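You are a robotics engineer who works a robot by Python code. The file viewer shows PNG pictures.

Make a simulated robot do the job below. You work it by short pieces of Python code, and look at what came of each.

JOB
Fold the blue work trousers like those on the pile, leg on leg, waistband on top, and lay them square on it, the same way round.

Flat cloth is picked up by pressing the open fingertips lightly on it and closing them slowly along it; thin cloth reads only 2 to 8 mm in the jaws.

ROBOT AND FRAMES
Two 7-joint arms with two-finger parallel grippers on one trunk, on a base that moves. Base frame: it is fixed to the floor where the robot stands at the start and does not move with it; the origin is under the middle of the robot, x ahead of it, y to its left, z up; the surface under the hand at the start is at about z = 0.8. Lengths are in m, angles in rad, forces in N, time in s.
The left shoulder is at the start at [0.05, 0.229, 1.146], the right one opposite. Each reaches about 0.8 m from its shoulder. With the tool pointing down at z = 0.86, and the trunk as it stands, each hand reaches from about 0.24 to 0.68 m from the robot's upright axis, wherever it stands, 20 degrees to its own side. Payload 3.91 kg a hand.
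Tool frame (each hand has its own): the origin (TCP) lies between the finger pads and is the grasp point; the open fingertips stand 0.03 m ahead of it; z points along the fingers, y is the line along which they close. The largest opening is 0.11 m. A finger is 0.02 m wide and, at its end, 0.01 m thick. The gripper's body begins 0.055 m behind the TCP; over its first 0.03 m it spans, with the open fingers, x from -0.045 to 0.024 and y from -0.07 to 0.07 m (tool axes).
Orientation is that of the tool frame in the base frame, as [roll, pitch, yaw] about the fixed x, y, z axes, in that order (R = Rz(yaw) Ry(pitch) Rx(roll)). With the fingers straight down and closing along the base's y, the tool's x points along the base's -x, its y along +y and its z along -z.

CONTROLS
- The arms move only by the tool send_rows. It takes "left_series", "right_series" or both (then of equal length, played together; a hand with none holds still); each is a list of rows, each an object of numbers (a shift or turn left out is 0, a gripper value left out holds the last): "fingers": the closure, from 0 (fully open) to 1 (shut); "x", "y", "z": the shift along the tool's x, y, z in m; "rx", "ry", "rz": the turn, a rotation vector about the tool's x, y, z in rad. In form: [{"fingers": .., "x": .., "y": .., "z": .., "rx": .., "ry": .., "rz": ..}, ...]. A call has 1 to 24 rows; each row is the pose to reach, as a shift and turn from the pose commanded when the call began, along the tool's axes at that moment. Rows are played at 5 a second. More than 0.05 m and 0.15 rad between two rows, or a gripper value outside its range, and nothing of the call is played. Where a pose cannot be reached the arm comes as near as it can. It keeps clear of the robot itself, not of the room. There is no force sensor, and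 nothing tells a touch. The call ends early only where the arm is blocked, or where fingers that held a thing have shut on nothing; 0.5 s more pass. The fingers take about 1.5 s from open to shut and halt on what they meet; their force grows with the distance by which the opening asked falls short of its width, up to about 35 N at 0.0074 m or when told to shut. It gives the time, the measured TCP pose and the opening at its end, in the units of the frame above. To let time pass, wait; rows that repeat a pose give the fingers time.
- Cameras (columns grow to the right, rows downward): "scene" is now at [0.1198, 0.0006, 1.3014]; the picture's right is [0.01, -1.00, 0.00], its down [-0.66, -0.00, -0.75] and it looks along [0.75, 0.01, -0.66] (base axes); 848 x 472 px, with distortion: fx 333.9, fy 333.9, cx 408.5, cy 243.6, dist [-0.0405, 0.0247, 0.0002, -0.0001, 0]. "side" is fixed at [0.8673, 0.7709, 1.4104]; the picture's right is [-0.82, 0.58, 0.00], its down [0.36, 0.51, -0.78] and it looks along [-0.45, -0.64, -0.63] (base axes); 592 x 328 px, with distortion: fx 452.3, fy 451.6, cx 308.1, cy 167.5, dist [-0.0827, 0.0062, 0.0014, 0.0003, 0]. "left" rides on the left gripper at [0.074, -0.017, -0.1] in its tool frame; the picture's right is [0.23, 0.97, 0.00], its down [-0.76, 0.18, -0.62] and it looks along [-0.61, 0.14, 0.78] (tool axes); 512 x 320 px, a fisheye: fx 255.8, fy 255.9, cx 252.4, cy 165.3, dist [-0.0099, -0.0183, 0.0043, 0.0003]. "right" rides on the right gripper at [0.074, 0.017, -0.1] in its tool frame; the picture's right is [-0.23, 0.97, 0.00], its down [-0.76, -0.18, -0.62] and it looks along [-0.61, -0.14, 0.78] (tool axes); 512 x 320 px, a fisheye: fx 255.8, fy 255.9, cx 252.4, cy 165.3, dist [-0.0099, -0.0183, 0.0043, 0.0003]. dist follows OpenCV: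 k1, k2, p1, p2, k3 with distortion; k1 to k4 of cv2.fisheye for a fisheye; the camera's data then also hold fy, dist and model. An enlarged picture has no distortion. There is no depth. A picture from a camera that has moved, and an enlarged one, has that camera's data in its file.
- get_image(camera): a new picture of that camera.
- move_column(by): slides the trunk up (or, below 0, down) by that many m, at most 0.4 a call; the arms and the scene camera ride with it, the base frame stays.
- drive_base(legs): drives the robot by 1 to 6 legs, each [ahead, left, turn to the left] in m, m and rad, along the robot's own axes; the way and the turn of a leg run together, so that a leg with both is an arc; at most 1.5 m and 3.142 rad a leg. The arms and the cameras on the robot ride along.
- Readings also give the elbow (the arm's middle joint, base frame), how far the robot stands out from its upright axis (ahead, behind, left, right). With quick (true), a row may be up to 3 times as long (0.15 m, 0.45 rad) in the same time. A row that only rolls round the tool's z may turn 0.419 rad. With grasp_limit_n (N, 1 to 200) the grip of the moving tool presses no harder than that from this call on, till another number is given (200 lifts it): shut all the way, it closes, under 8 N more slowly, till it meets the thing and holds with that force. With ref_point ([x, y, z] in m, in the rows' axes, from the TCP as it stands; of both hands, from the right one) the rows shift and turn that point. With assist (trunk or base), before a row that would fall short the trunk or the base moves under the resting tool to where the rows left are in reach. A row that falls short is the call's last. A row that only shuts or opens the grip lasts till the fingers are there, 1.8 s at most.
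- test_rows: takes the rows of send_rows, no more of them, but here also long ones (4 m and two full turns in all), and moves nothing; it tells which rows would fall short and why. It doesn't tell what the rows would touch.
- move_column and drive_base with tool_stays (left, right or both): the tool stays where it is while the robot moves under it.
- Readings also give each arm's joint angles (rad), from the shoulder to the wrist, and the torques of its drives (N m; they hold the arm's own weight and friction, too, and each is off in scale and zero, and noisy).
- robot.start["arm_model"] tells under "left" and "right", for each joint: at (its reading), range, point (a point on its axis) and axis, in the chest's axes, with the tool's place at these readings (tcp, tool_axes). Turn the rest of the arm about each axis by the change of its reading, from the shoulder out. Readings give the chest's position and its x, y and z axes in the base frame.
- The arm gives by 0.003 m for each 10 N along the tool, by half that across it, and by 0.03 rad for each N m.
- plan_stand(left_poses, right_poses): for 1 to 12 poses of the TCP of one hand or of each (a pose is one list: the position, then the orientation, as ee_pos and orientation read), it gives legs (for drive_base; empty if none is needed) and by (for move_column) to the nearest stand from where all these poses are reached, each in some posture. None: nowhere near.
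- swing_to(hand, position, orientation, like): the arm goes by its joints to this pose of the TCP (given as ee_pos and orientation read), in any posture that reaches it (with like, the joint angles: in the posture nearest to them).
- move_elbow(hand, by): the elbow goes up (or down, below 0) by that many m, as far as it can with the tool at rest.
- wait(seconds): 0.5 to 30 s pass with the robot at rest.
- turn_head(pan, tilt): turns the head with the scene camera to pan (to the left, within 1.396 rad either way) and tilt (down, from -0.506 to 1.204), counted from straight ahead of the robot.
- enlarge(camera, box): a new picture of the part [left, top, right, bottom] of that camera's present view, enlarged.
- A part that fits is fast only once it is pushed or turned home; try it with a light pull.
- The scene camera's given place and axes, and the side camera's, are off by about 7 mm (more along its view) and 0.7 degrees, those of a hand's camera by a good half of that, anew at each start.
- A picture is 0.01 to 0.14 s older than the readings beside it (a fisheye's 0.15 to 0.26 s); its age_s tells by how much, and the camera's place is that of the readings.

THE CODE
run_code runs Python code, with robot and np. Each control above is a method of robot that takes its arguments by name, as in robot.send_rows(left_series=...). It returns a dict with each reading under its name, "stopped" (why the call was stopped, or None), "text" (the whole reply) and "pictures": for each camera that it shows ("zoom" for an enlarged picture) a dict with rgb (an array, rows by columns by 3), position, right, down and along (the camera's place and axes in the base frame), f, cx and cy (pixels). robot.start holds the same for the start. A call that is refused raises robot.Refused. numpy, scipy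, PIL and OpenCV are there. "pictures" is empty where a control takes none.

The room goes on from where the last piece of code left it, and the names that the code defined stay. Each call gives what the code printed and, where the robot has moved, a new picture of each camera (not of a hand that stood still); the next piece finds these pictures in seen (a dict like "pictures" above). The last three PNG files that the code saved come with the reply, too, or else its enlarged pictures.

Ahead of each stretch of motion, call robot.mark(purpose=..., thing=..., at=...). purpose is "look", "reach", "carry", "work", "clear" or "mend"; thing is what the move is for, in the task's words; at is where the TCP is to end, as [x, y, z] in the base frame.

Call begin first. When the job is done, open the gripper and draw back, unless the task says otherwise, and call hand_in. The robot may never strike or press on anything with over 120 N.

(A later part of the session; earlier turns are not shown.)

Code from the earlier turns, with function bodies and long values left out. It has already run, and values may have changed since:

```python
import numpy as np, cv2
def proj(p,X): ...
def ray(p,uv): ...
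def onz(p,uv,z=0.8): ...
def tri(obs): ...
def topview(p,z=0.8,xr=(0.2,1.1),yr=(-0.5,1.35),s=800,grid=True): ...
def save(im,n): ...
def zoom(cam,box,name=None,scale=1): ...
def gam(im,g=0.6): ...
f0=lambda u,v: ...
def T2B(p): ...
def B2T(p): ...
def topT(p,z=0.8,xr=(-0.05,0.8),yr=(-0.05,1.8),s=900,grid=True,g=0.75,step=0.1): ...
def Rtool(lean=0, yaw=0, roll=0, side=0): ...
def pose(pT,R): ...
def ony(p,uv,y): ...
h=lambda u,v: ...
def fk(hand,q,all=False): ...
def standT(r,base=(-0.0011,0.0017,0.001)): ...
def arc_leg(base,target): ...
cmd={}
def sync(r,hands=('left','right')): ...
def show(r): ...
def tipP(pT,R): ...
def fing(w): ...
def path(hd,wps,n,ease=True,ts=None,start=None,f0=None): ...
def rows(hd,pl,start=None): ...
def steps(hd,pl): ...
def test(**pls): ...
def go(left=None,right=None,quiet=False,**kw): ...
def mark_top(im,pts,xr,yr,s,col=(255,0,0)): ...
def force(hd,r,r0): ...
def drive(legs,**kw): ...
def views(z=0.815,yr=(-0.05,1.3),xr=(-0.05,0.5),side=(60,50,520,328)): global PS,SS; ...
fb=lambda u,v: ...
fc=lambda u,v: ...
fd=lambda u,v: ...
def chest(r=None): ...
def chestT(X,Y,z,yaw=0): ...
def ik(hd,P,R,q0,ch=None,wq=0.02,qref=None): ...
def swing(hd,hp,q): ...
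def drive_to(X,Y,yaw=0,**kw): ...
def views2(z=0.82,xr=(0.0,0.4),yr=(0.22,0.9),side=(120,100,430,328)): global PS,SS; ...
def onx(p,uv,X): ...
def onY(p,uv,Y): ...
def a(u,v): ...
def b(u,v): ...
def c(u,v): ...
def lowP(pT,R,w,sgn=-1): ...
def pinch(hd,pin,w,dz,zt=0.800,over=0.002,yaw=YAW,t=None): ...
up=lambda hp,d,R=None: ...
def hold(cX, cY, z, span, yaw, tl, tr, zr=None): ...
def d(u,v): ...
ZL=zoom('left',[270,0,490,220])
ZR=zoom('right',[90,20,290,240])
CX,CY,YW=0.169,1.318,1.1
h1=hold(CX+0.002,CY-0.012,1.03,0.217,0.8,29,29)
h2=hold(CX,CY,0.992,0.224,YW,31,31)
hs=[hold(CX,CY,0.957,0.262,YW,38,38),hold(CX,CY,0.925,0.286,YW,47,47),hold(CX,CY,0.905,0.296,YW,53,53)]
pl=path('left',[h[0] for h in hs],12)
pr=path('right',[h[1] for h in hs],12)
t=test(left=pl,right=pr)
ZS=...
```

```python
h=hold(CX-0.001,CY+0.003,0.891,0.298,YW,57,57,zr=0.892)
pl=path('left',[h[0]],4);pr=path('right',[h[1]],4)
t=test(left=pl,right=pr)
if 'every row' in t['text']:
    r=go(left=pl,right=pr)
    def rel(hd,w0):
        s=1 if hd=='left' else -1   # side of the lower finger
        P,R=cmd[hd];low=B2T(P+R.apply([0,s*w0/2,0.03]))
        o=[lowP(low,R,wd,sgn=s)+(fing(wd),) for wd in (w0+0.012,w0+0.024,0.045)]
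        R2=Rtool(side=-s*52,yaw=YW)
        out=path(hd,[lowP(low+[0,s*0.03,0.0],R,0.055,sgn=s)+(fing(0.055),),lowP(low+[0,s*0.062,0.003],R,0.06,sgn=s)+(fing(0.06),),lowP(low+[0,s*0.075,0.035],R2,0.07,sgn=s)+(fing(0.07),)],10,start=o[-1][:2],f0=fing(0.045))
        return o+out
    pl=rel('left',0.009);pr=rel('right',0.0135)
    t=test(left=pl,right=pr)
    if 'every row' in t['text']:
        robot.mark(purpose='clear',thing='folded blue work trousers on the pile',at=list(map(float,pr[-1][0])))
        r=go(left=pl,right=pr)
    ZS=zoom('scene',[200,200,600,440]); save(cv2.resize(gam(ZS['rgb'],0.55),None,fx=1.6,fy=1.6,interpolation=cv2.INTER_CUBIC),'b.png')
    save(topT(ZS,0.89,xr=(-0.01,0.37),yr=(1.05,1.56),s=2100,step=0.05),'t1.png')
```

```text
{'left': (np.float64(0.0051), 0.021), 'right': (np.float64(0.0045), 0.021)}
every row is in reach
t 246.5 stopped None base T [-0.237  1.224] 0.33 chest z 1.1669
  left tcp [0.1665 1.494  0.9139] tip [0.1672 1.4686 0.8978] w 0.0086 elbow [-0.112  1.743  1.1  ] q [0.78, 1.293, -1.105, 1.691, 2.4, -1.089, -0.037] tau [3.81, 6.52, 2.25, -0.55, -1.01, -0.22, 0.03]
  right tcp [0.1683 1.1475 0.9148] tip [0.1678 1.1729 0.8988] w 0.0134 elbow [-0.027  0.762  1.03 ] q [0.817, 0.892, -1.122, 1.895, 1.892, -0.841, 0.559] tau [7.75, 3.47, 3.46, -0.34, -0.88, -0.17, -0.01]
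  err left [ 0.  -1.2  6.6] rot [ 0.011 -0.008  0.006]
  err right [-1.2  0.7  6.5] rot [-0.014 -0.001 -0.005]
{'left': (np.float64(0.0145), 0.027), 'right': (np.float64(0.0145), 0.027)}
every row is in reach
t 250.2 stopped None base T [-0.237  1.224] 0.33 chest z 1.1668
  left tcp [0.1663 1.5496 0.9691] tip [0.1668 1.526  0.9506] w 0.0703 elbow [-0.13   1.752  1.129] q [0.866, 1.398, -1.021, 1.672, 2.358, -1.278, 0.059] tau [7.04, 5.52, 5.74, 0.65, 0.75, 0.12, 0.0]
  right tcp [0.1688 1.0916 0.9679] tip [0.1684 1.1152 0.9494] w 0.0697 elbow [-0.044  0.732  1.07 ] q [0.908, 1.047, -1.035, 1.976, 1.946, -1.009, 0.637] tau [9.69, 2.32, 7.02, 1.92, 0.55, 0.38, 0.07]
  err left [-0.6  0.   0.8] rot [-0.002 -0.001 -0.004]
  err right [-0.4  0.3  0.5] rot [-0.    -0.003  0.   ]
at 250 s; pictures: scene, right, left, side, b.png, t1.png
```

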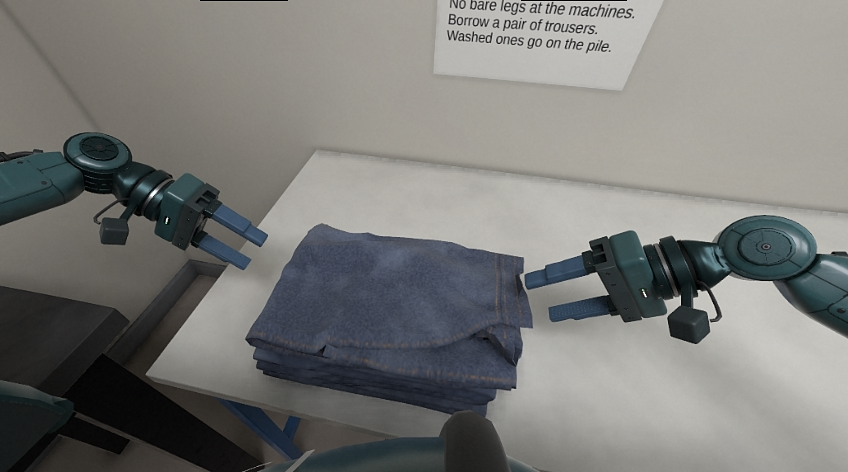

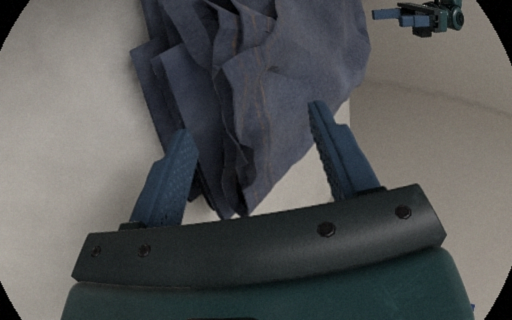

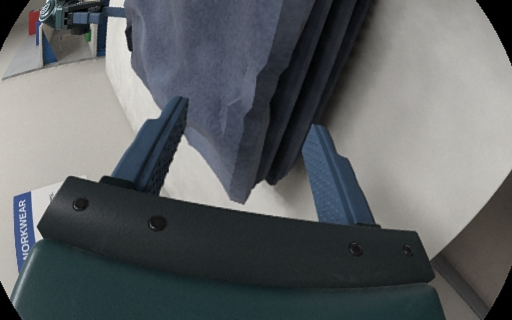

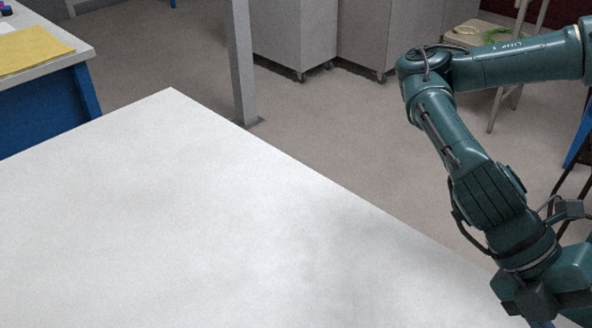

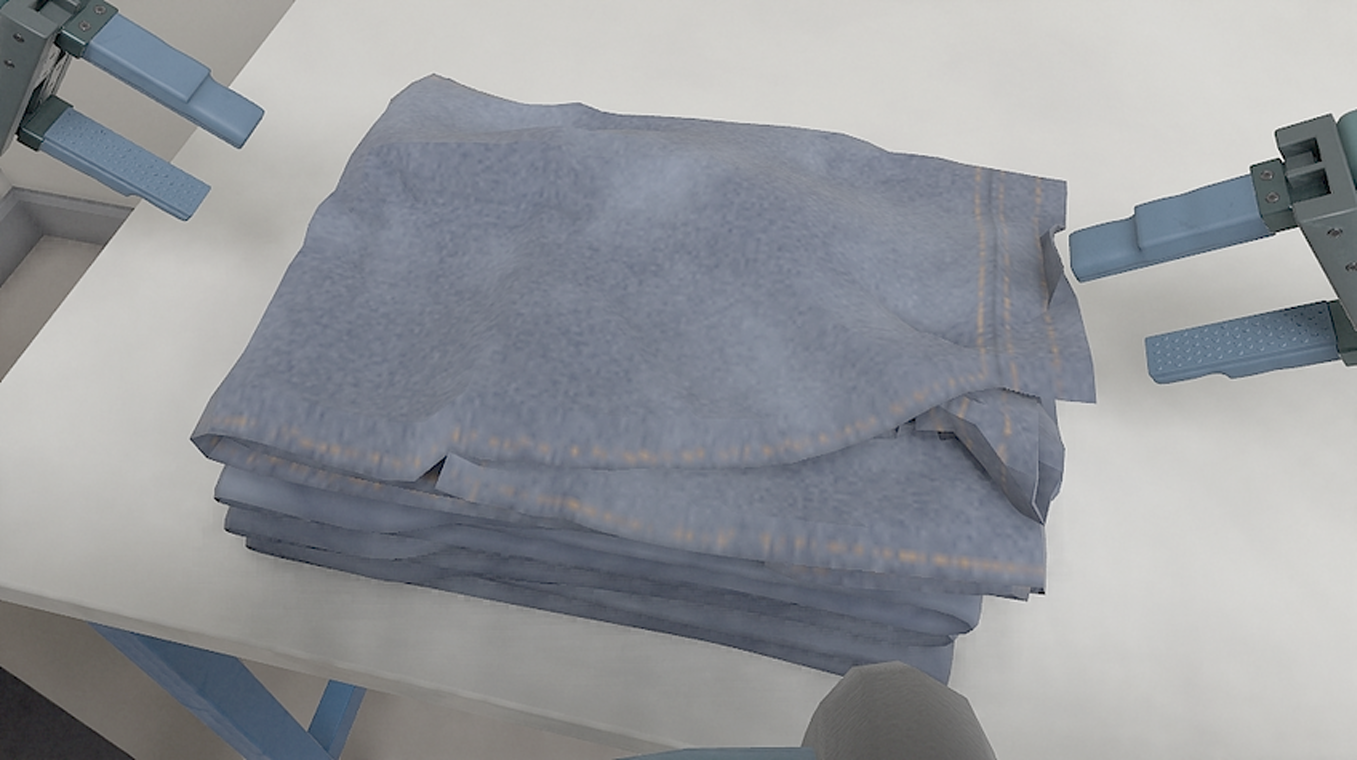

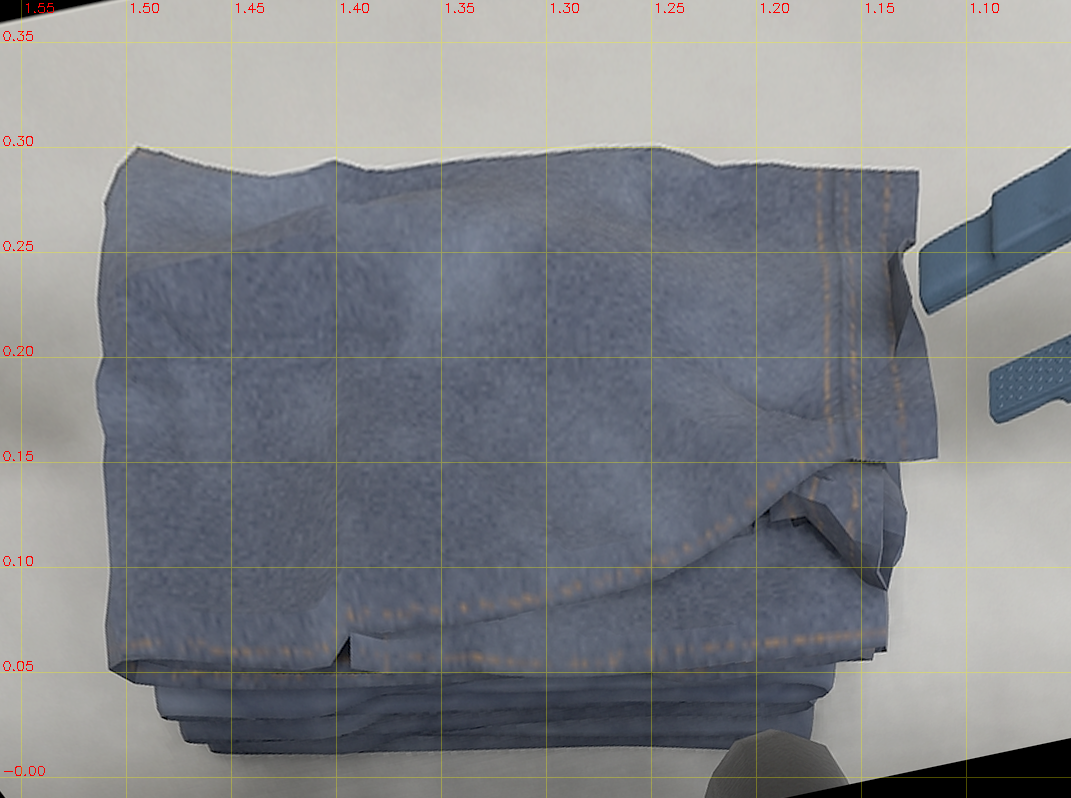

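```python
ZR=zoom('right',[110,0,390,240]); save(cv2.resize(gam(ZR['rgb'],0.5),None,fx=2,fy=2,interpolation=cv2.INTER_CUBIC),'a.png')
ZL=zoom('left',[110,0,390,240]); save(cv2.resize(gam(ZL['rgb'],0.5),None,fx=2,fy=2,interpolation=cv2.INTER_CUBIC),'c.png')
Z2=zoom('scene',[440,290,560,400]); save(cv2.resize(gam(Z2['rgb'],0.5),None,fx=1.6,fy=1.6,interpolation=cv2.INTER_CUBIC),'z.png')
```

```text
at 250 s; pictures: a.png, c.png, z.png
```

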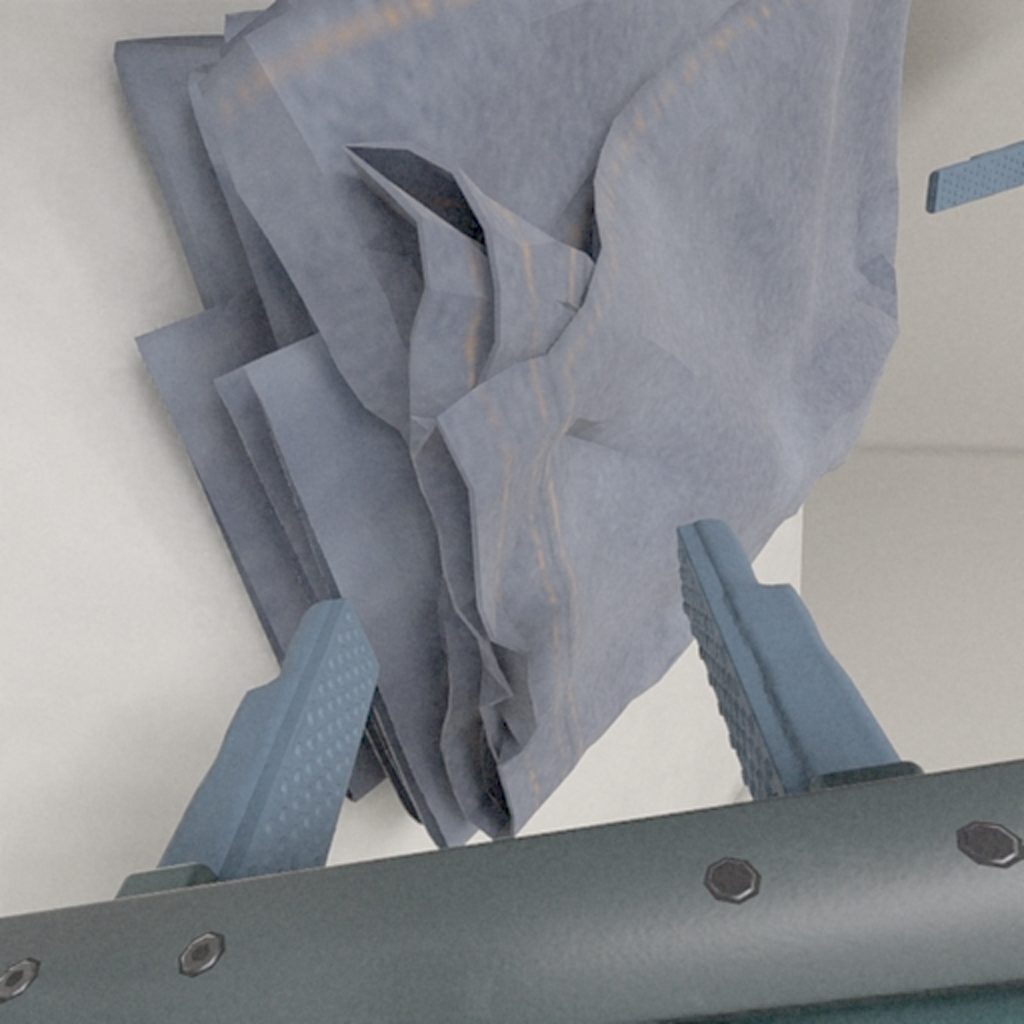

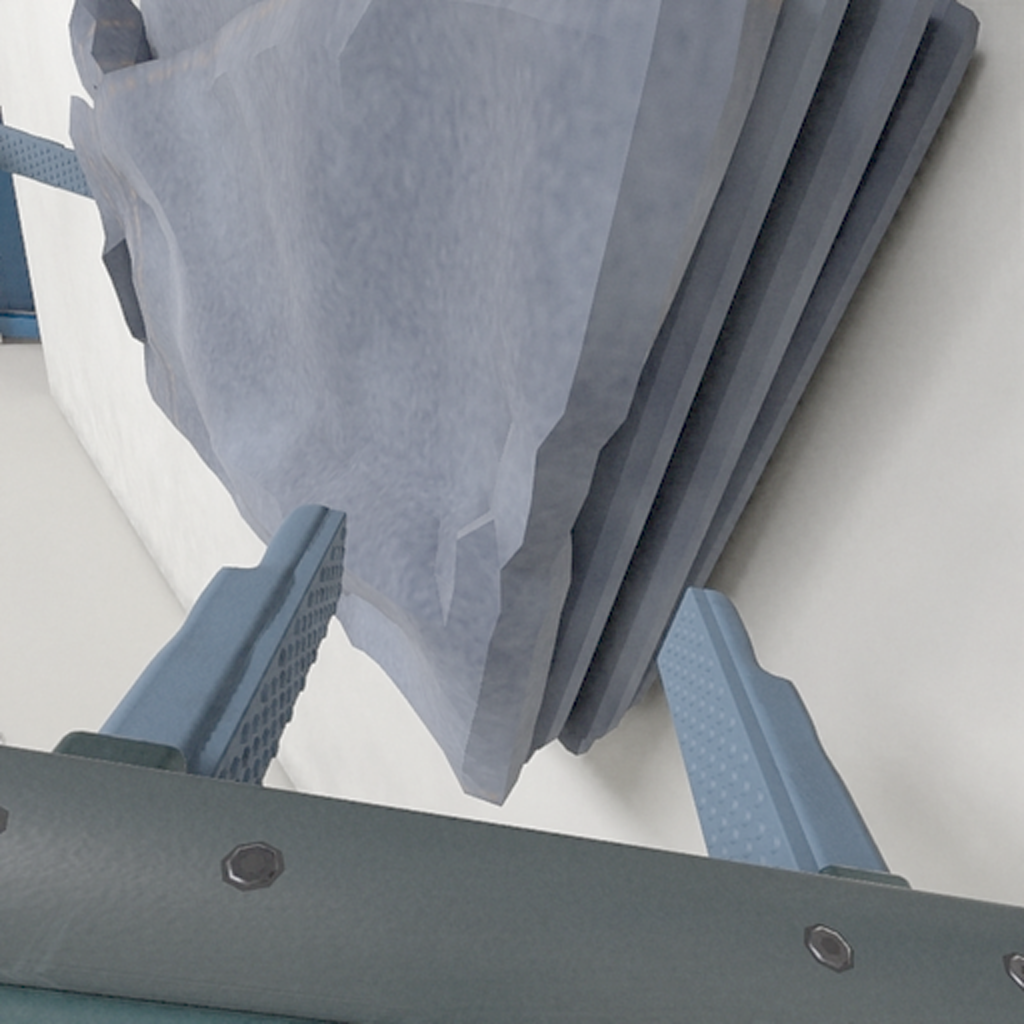

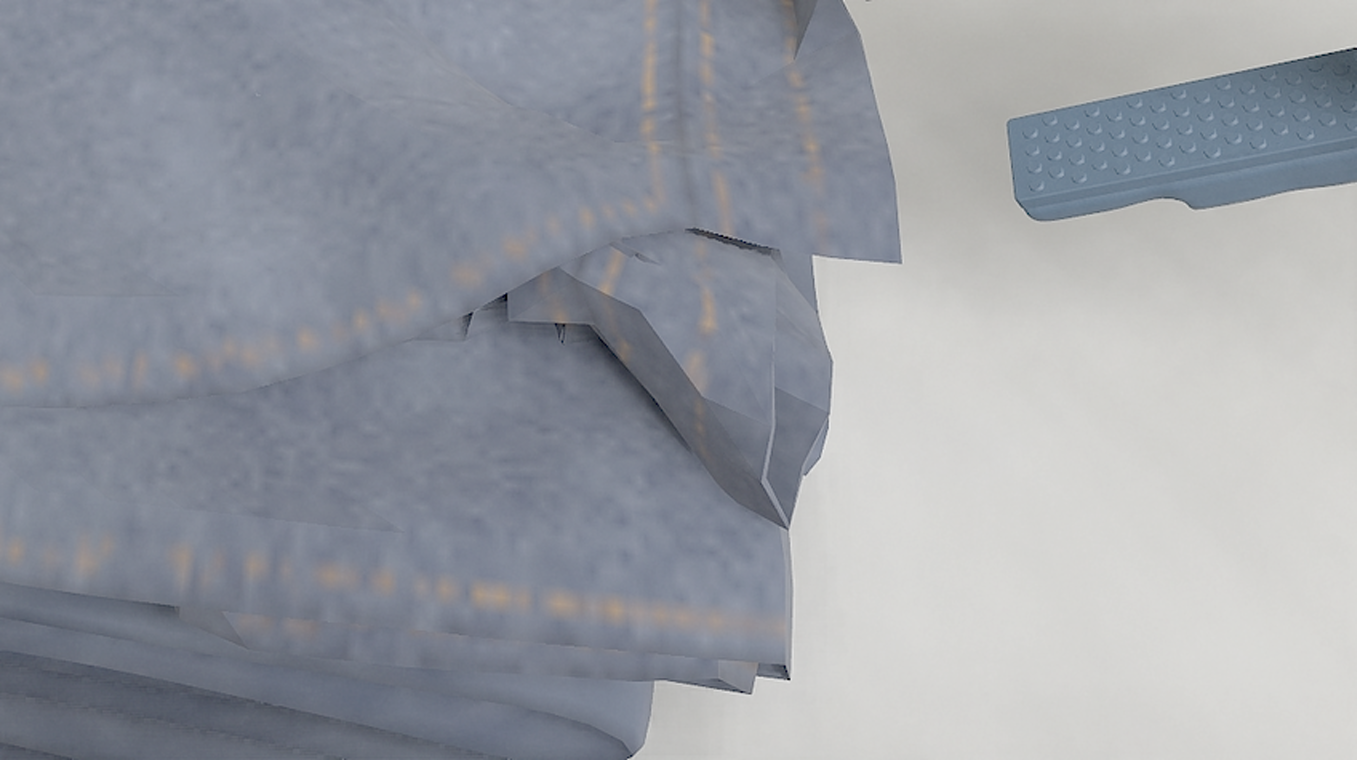

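```python
res={}
for n,obs in dict(inner=[(ZR,a(345,147)),(Z2,b(789,527))],upper=[(ZR,a(437,420)),(Z2,b(901,263))],wfar=[(ZR,a(513,835)),(ZS,b(1066,182))],rnear=[(ZR,a(190,80)),(Z2,b(790,678))],
   lfar=[(ZL,a(466,792)),(ZS,b(433,75))],upperL=[(ZL,a(72,97)),(Z2,b(901,263))],notch=[(ZL,a(104,260)),(ZS,b(1045,236))]).items():
    X,e=tri([(p_,u[0]) for p_,u in obs]);res[n]=B2T(X);print(n,B2T(X).round(4),e)
print('gap',np.linalg.norm(res['inner']-res['upper']))
print('pile waist corners',[B2T(onz(ZR,a(*v),0.872))[0].round(3) for v in [(247,368),(445,848)]])
print('ridge R',[onx(ZR,a(898,325),x) for x in (0.21,0.22,0.23,0.24)])
print('ridge L',[onx(ZL,a(235,440),x) for x in (0.21,0.22,0.23,0.24)])
print('ridge S',[onx(ZS,b(680,150),x) for x in (0.21,0.22,0.23,0.24)])
```

```text
inner [0.0836 1.1413 0.9042] [array([-3.8, -4.2]), array([-2.4, -6.3])]
upper [0.1313 1.1243 0.9266] [array([-5. , -5.3]), array([-1.3, -9.6])]
wfar [0.2783 1.125  0.9042] [array([-2.4, -3.9]), array([ 1.6, -3.5])]
rnear [0.0671 1.1336 0.8733] [array([-0.1, -0.1]), array([ 0. , -0.1])]
lfar [0.2882 1.4868 0.907 ] [array([ 3.8, -5. ]), array([-0.5, -5.3])]
upperL [0.1271 1.1263 0.9386] [array([ 3. , -5.3]), array([  3.1, -19.3])]
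notch [0.1984 1.1474 0.9424] [array([-1.2,  1.5]), array([-0.3,  2.8])]
gap 0.05534682729337353
pile waist corners [array([0.119, 1.12 , 0.872]), array([0.299, 1.116, 0.872])]
ridge R [array([[0.21 , 1.483, 0.926]]), array([[0.22 , 1.523, 0.915]]), array([[0.23 , 1.564, 0.905]]), array([[0.24 , 1.604, 0.895]])]
ridge L [array([[0.21 , 1.346, 0.946]]), array([[0.22 , 1.323, 0.938]]), array([[0.23 , 1.3  , 0.929]]), array([[0.24 , 1.277, 0.921]])]
ridge S [array([[0.21 , 1.32 , 0.953]]), array([[0.22 , 1.322, 0.942]]), array([[0.23 , 1.325, 0.931]]), array([[0.24 , 1.327, 0.92 ]])]
at 250 s; pictures: none, as the robot has not moved
```

```python
print('s2',[onY(ZR,a(*v),1.122) for v in [(437,420),(412,458),(440,540),(455,605)]])
R66=Rtool(side=66)
pr=path('right',[lowP([0.142,1.10,0.912],R66,0.04)+(fing(0.04),)],20)
Rp=Rtool(side=-25)
wl=[tipP([0.15,1.48,0.995],Rtool(side=-45))+(fing(0.05),),tipP([0.09,1.31,0.985],Rtool(side=-30))+(fing(0.012),),tipP([0.07,1.245,0.935],Rp)+(fing(0.004),),tipP([0.07,1.235,0.902],Rp)+(fing(0.004),)]
pl=path('left',wl,20,ts=[0.2,0.58,0.82,1])
t=test(left=pl,right=pr)
if 'every row' in t['text']:
    robot.mark(purpose='mend',thing='upper waist corner of the blue work trousers, drawn over the lower one',at=list(map(float,pr[-1][0])))
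    r=go(left=pl,right=pr)
    ZR2=zoom('right',[140,40,320,220]); save(cv2.resize(gam(ZR2['rgb'],0.5),None,fx=2,fy=2,interpolation=cv2.INTER_CUBIC),'a.png')
    Z3=zoom('scene',[400,280,560,410]); save(cv2.resize(gam(Z3['rgb'],0.5),None,fx=1.6,fy=1.6,interpolation=cv2.INTER_CUBIC),'z.png')
```

```text
s2 [array([[0.133, 1.122, 0.931]]), array([[0.141, 1.122, 0.92 ]]), array([[0.161, 1.122, 0.92 ]]), array([[0.18 , 1.122, 0.918]])]
{'left': (np.float64(0.0362), 0.045), 'right': (np.float64(0.0025), 0.016)}
every row is in reach
t 254.4 stopped None base T [-0.237  1.224] 0.33 chest z 1.1673
  left tcp [0.0701 1.2472 0.93  ] tip [0.0701 1.2346 0.9028] w 0.0044 elbow [0.046 1.624 1.064] q [1.145, 0.66, -1.388, 2.274, 1.265, -1.285, 1.557] tau [9.35, -0.29, 4.62, 1.87, 0.04, 0.45, 0.01]
  right tcp [0.1413 1.0813 0.9422] tip [0.1414 1.1087 0.93  ] w 0.0418 elbow [-0.089  0.718  1.055] q [0.621, 1.131, -0.937, 1.979, 2.229, -0.852, 0.258] tau [8.34, 5.15, 6.65, 2.17, 0.77, 0.29, 0.03]
  err left [ 0.1 -0.5  0.8] rot [-0.002 -0.001 -0.001]
  err right [-0.7  0.6 -0.3] rot [ 0.    -0.001  0.001]
at 254 s; pictures: scene, right, left, side, a.png, z.png
```

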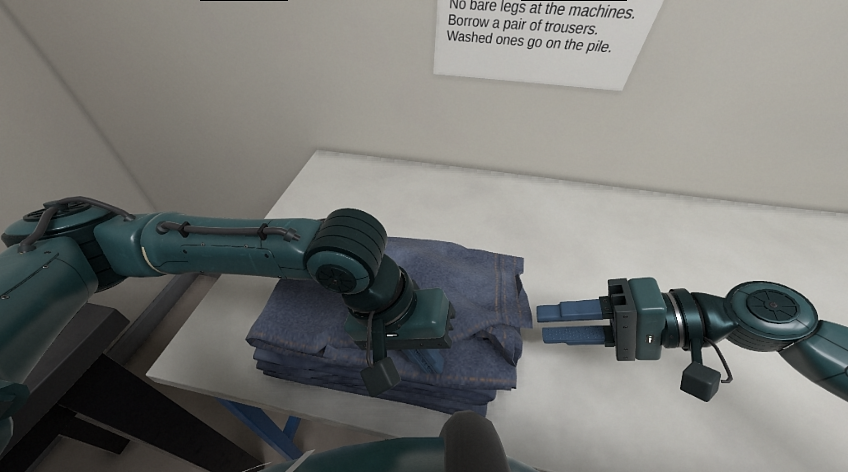

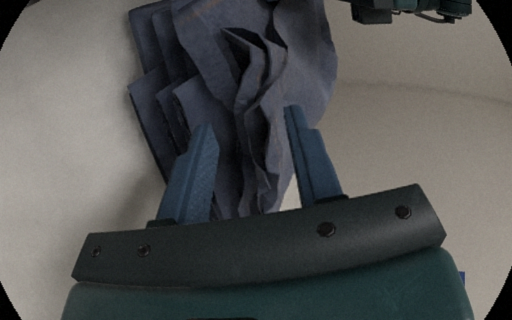

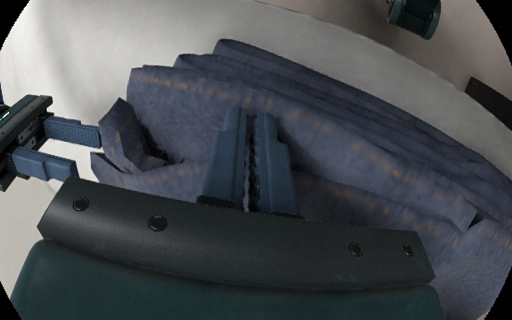

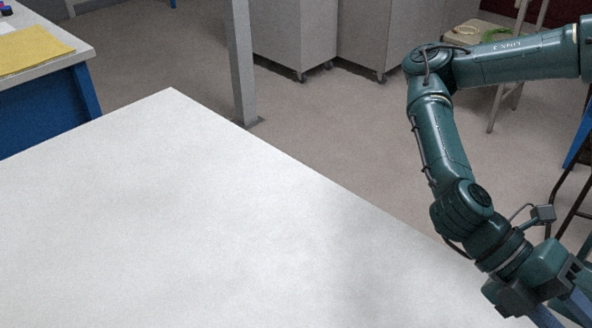

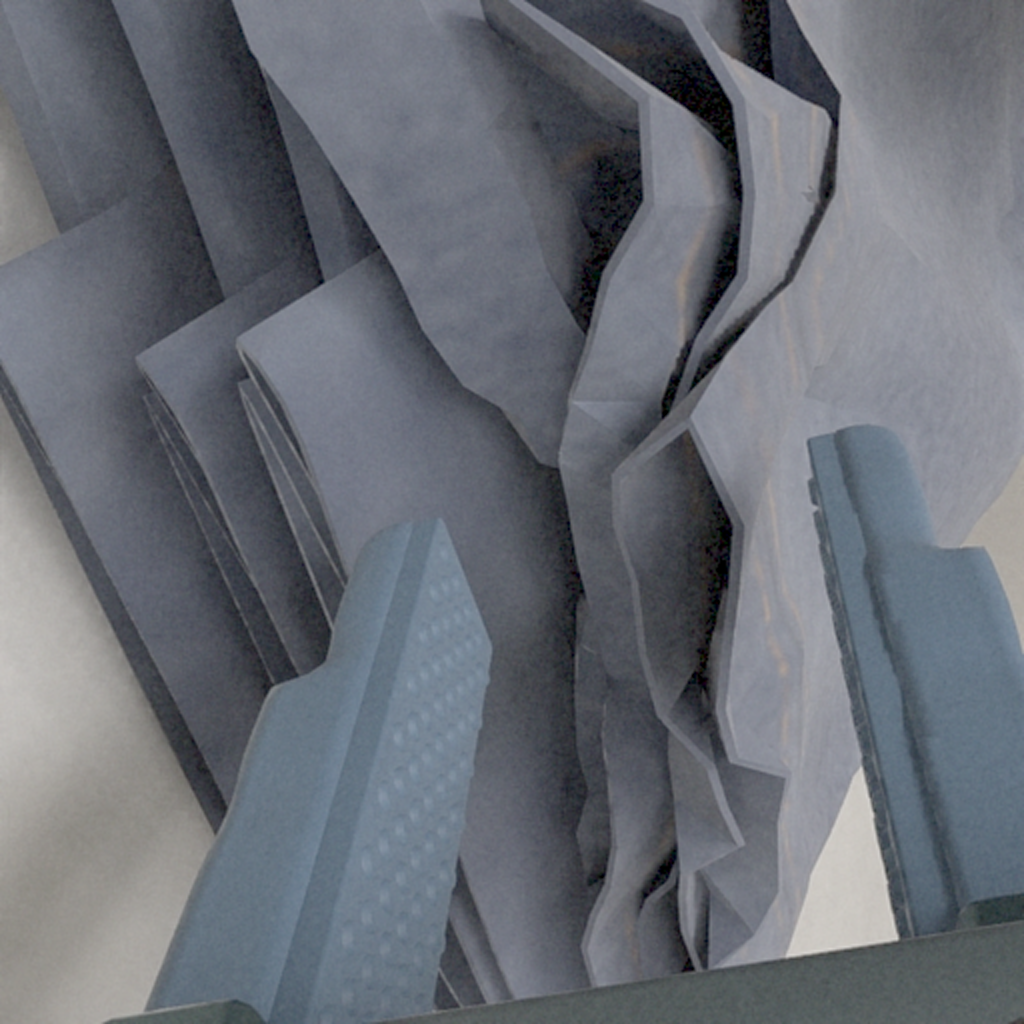

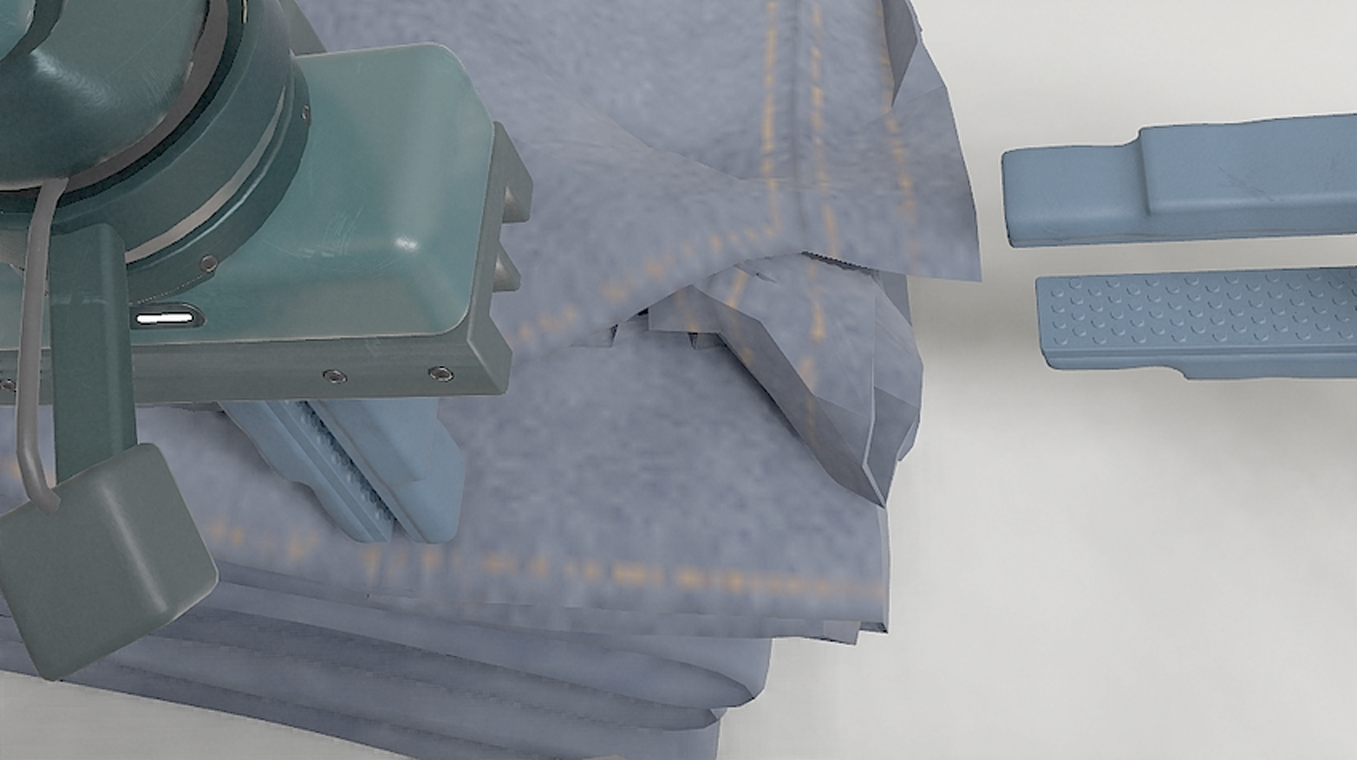

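```python
prs=dict(up=((437,420),(692,424)),s2=((412,458),(615,472)),s2b=((455,605),(660,712)),s4=((411,416),(570,402)),s1=((470,490),(738,527)),s1b=((492,643),(730,760)),s4k=((425,290),(650,207)))
for n,(u,v) in prs.items():
    X,e=tri([(ZR,a(*u)[0]),(ZR2,a(*v)[0])]);print(n,B2T(X).round(4),e)
X,e=tri([(Z3,b(981,280)[0]),(ZR2,a(692,424)[0])]);print('up scene',B2T(X).round(4),e)
print('finger',onY(ZR2,a(442,518),0.0+1.1006),onY(ZR2,a(492,648),1.1006), 'told',B2T(cmd['right'][0]+cmd['right'][1].apply([0,-0.0209,0.03])))
print([B2T(onz(Z3,b(*v),z))[0].round(4) for v,z in [((981,280),0.93),((908,290),0.91),((1036,280),0.911),((1041,350),0.911)]])
```

```text
up [0.1322 1.1209 0.9326] [array([ 0.1, -0.2]), array([-0.1,  0.3])]
s2 [0.141  1.1238 0.9181] [array([ 0.4, -1.7]), array([-0.5,  2.9])]
s2b [0.183  1.1258 0.9136] [array([ 0.1, -0.1]), array([-0. ,  0.3])]
s4 [0.1369 1.1369 0.9061] [array([ 0.1, -0.5]), array([-0.2,  0.8])]
s1 [0.1477 1.1227 0.9348] [array([ 0.1, -0.4]), array([-0.2,  0.7])]
s1b [0.1938 1.1273 0.9224] [array([ 0.3, -1.1]), array([-0.3,  2. ])]
s4k [0.1105 1.1323 0.9274] [array([ 0.2, -1. ]), array([-0.4,  1.6])]
up scene [0.1306 1.1239 0.9293] [array([ 2.3, -9.2]), array([ -8.9, -11.1])]
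finger [[0.133 1.101 0.908]] [[0.152 1.101 0.908]] told [0.142      1.09963394 0.91117781]
[array([0.1262, 1.1251, 0.93  ]), array([0.1329, 1.1362, 0.91  ]), array([0.1412, 1.1069, 0.911 ]), array([0.1229, 1.107 , 0.911 ])]
at 254 s; pictures: none, as the robot has not moved
```

```python
w=[lowP([0.143,1.122,0.9115],R66,0.04)+(None,),lowP([0.143,1.133,0.913],R66,0.04)+(None,),lowP([0.143,1.137,0.926],R66,0.04)+(None,),lowP([0.142,1.147,0.936],R66,0.04)+(None,)]
pr=path('right',w,12)
pl=path('left',[tipP([0.07,1.233,0.893],Rp)+(None,)],12)
t=test(left=pl,right=pr)
if 'every row' in t['text']:
    r=go(left=pl,right=pr)
    Z=zoom('right',[140,40,320,220]); save(cv2.resize(gam(Z['rgb'],0.5),None,fx=2,fy=2,interpolation=cv2.INTER_CUBIC),'a.png')
    Z3=zoom('scene',[400,280,560,410]); save(cv2.resize(gam(Z3['rgb'],0.5),None,fx=1.6,fy=1.6,interpolation=cv2.INTER_CUBIC),'z.png')
```

```text
{'left': (np.float64(0.001), 0.0), 'right': (np.float64(0.0073), 0.0)}
every row is in reach
t 257.2 stopped None base T [-0.237  1.224] 0.33 chest z 1.1678
  left tcp [0.0704 1.2468 0.9252] tip [0.0705 1.2341 0.898 ] w 0.0042 elbow [0.045 1.624 1.062] q [1.133, 0.658, -1.396, 2.269, 1.246, -1.276, 1.553] tau [6.78, 0.06, 1.57, 0.71, 0.12, 0.14, 0.04]
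  right tcp [0.1414 1.128  0.9666] tip [0.1414 1.1554 0.9544] w 0.0418 elbow [-0.061  0.733  1.05 ] q [0.749, 1.045, -1.018, 2.046, 2.094, -0.782, 0.475] tau [9.37, 3.43, 6.6, 2.63, 0.69, 0.42, 0.02]
  err left [0.4 1.2 5. ] rot [ 0.    -0.005 -0.   ]
  err right [-0.6  0.2  0.1] rot [ 0.001 -0.    -0.002]
at 257 s; pictures: scene, right, left, side, a.png, z.png
```

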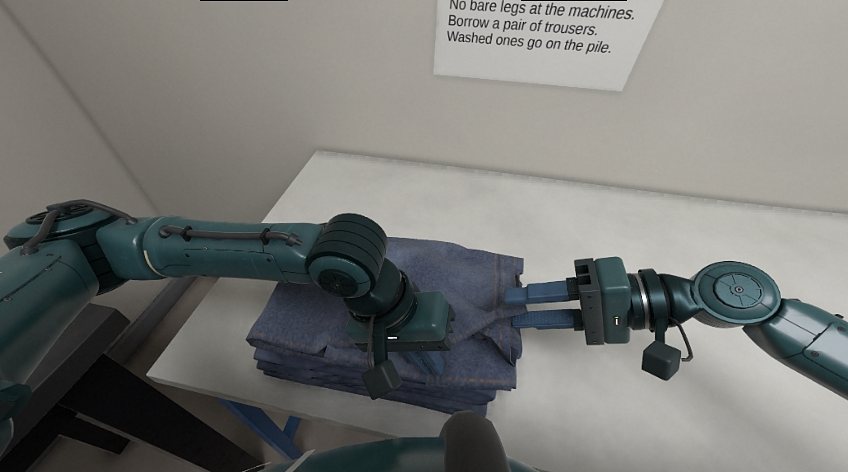

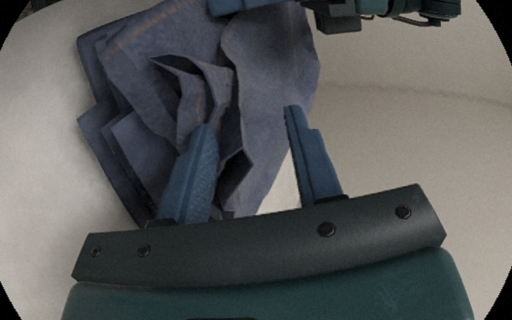

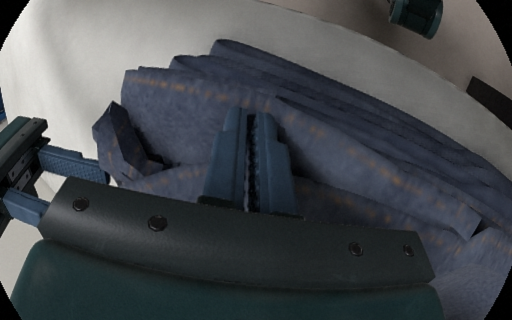

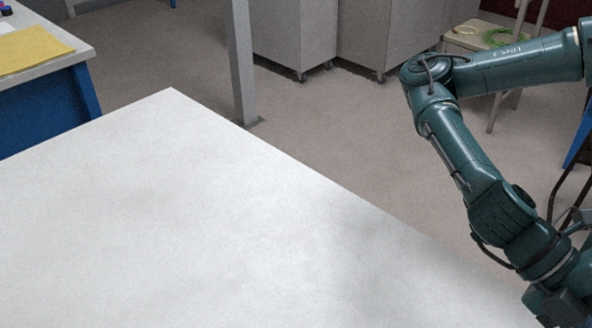

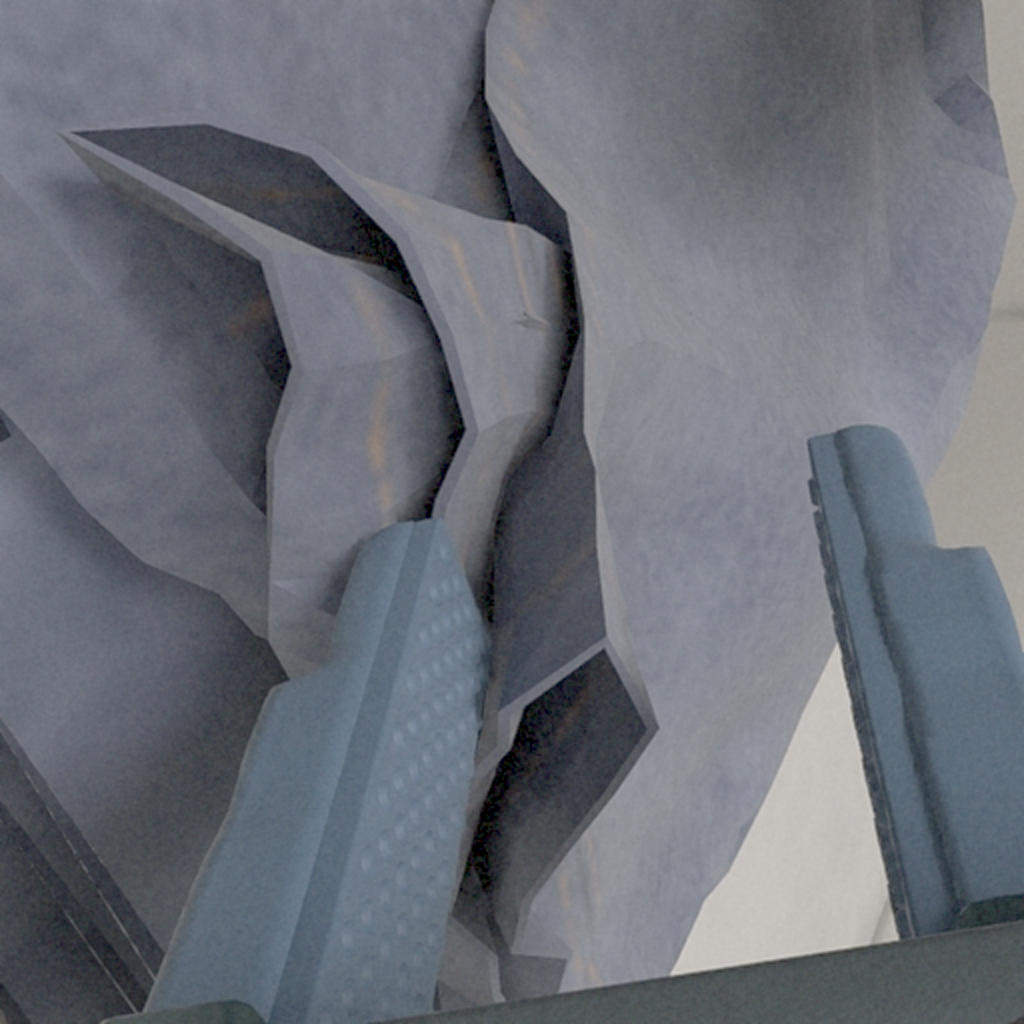

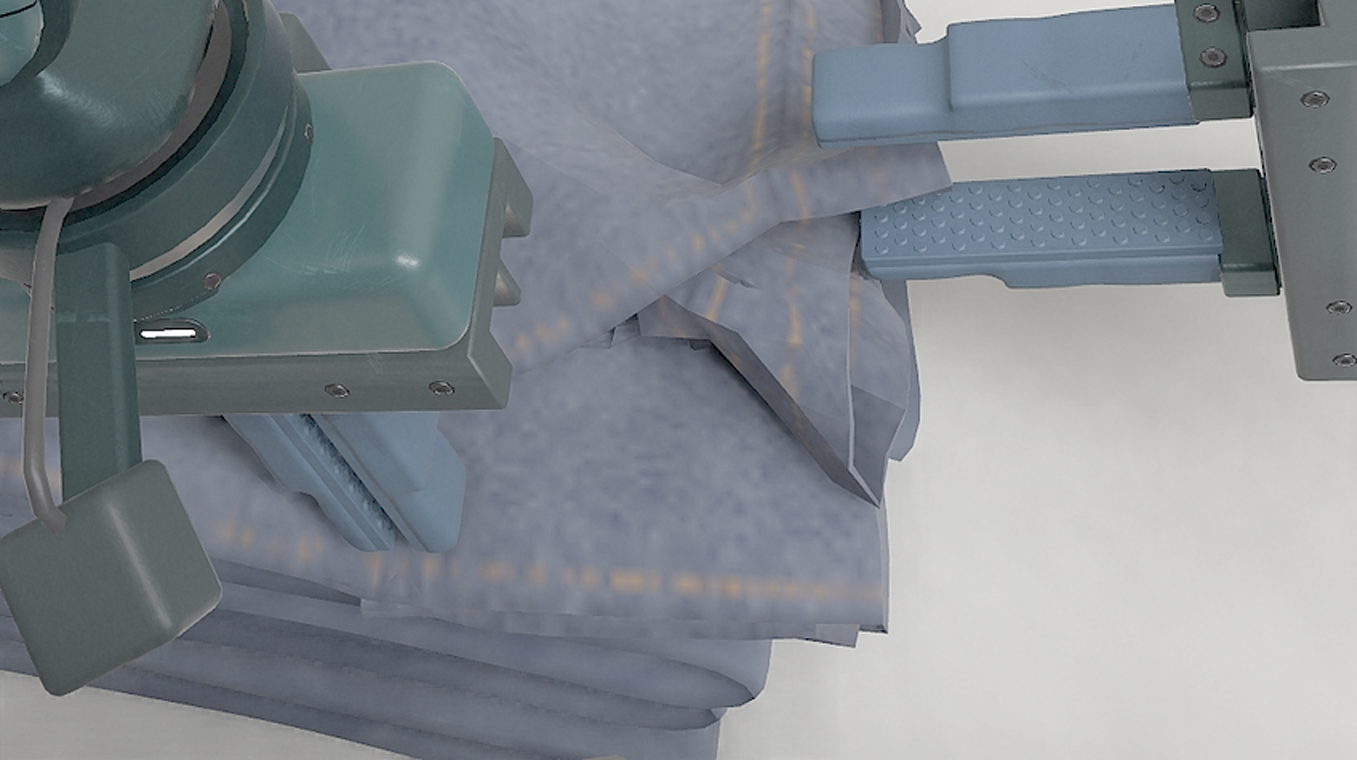

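```python
pr=[]
for i,wd in enumerate(np.linspace(0.04,0.004,7)[1:]):
    u=min(1,(i+1)/3)
    pr.append(lowP([0.142+0.009*u,1.147+0.005*u,0.936+0.003*u],R66,wd)+(fing(wd) if i<5 else 1.0,))
pr+= [pr[-1]]*2
pr2=path('right',[tipP([0.125,1.153,0.945],R66)+(1.0,),tipP([0.102,1.155,0.94],R66)+(1.0,)],8,start=pr[-1][:2],f0=1.0)
t=test(right=pr+pr2)
if 'every row' in t['text']:
    r=go(right=pr+pr2,grasp_limit_n=15)
    Z=zoom('right',[120,20,340,240]); save(cv2.resize(gam(Z['rgb'],0.5),None,fx=2,fy=2,interpolation=cv2.INTER_CUBIC),'a.png')
    Z3=zoom('scene',[340,220,580,410]); save(cv2.resize(gam(Z3['rgb'],0.5),None,fx=1.6,fy=1.6,interpolation=cv2.INTER_CUBIC),'z.png')
    save(topT(Z3,0.895,xr=(-0.01,0.37),yr=(1.05,1.4),s=2100,step=0.05),'t1.png')
```

```text
{'right': (np.float64(0.0079), 0.0)}
every row is in reach
t 260.7 stopped None base T [-0.237  1.224] 0.33 chest z 1.1678
  left tcp [0.0704 1.2467 0.9253] tip [0.0705 1.234  0.8981] w 0.0042 elbow [0.045 1.624 1.062] q [1.133, 0.658, -1.396, 2.269, 1.248, -1.276, 1.553] tau [6.53, -0.19, 1.78, 0.73, 0.01, 0.13, 0.01]
  right tcp [0.1019 1.1284 0.9523] tip [0.102  1.1558 0.9401] w 0.0038 elbow [-0.085  0.72   1.054] q [0.651, 1.119, -1.026, 2.166, 2.058, -0.695, 0.463] tau [7.18, 4.25, 5.77, 3.49, 0.52, 0.15, 0.04]
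  err right [-0.1  0.8  0.1] rot [ 0.    -0.002 -0.001]
at 261 s; pictures: scene, right, side, a.png, z.png, t1.png
```

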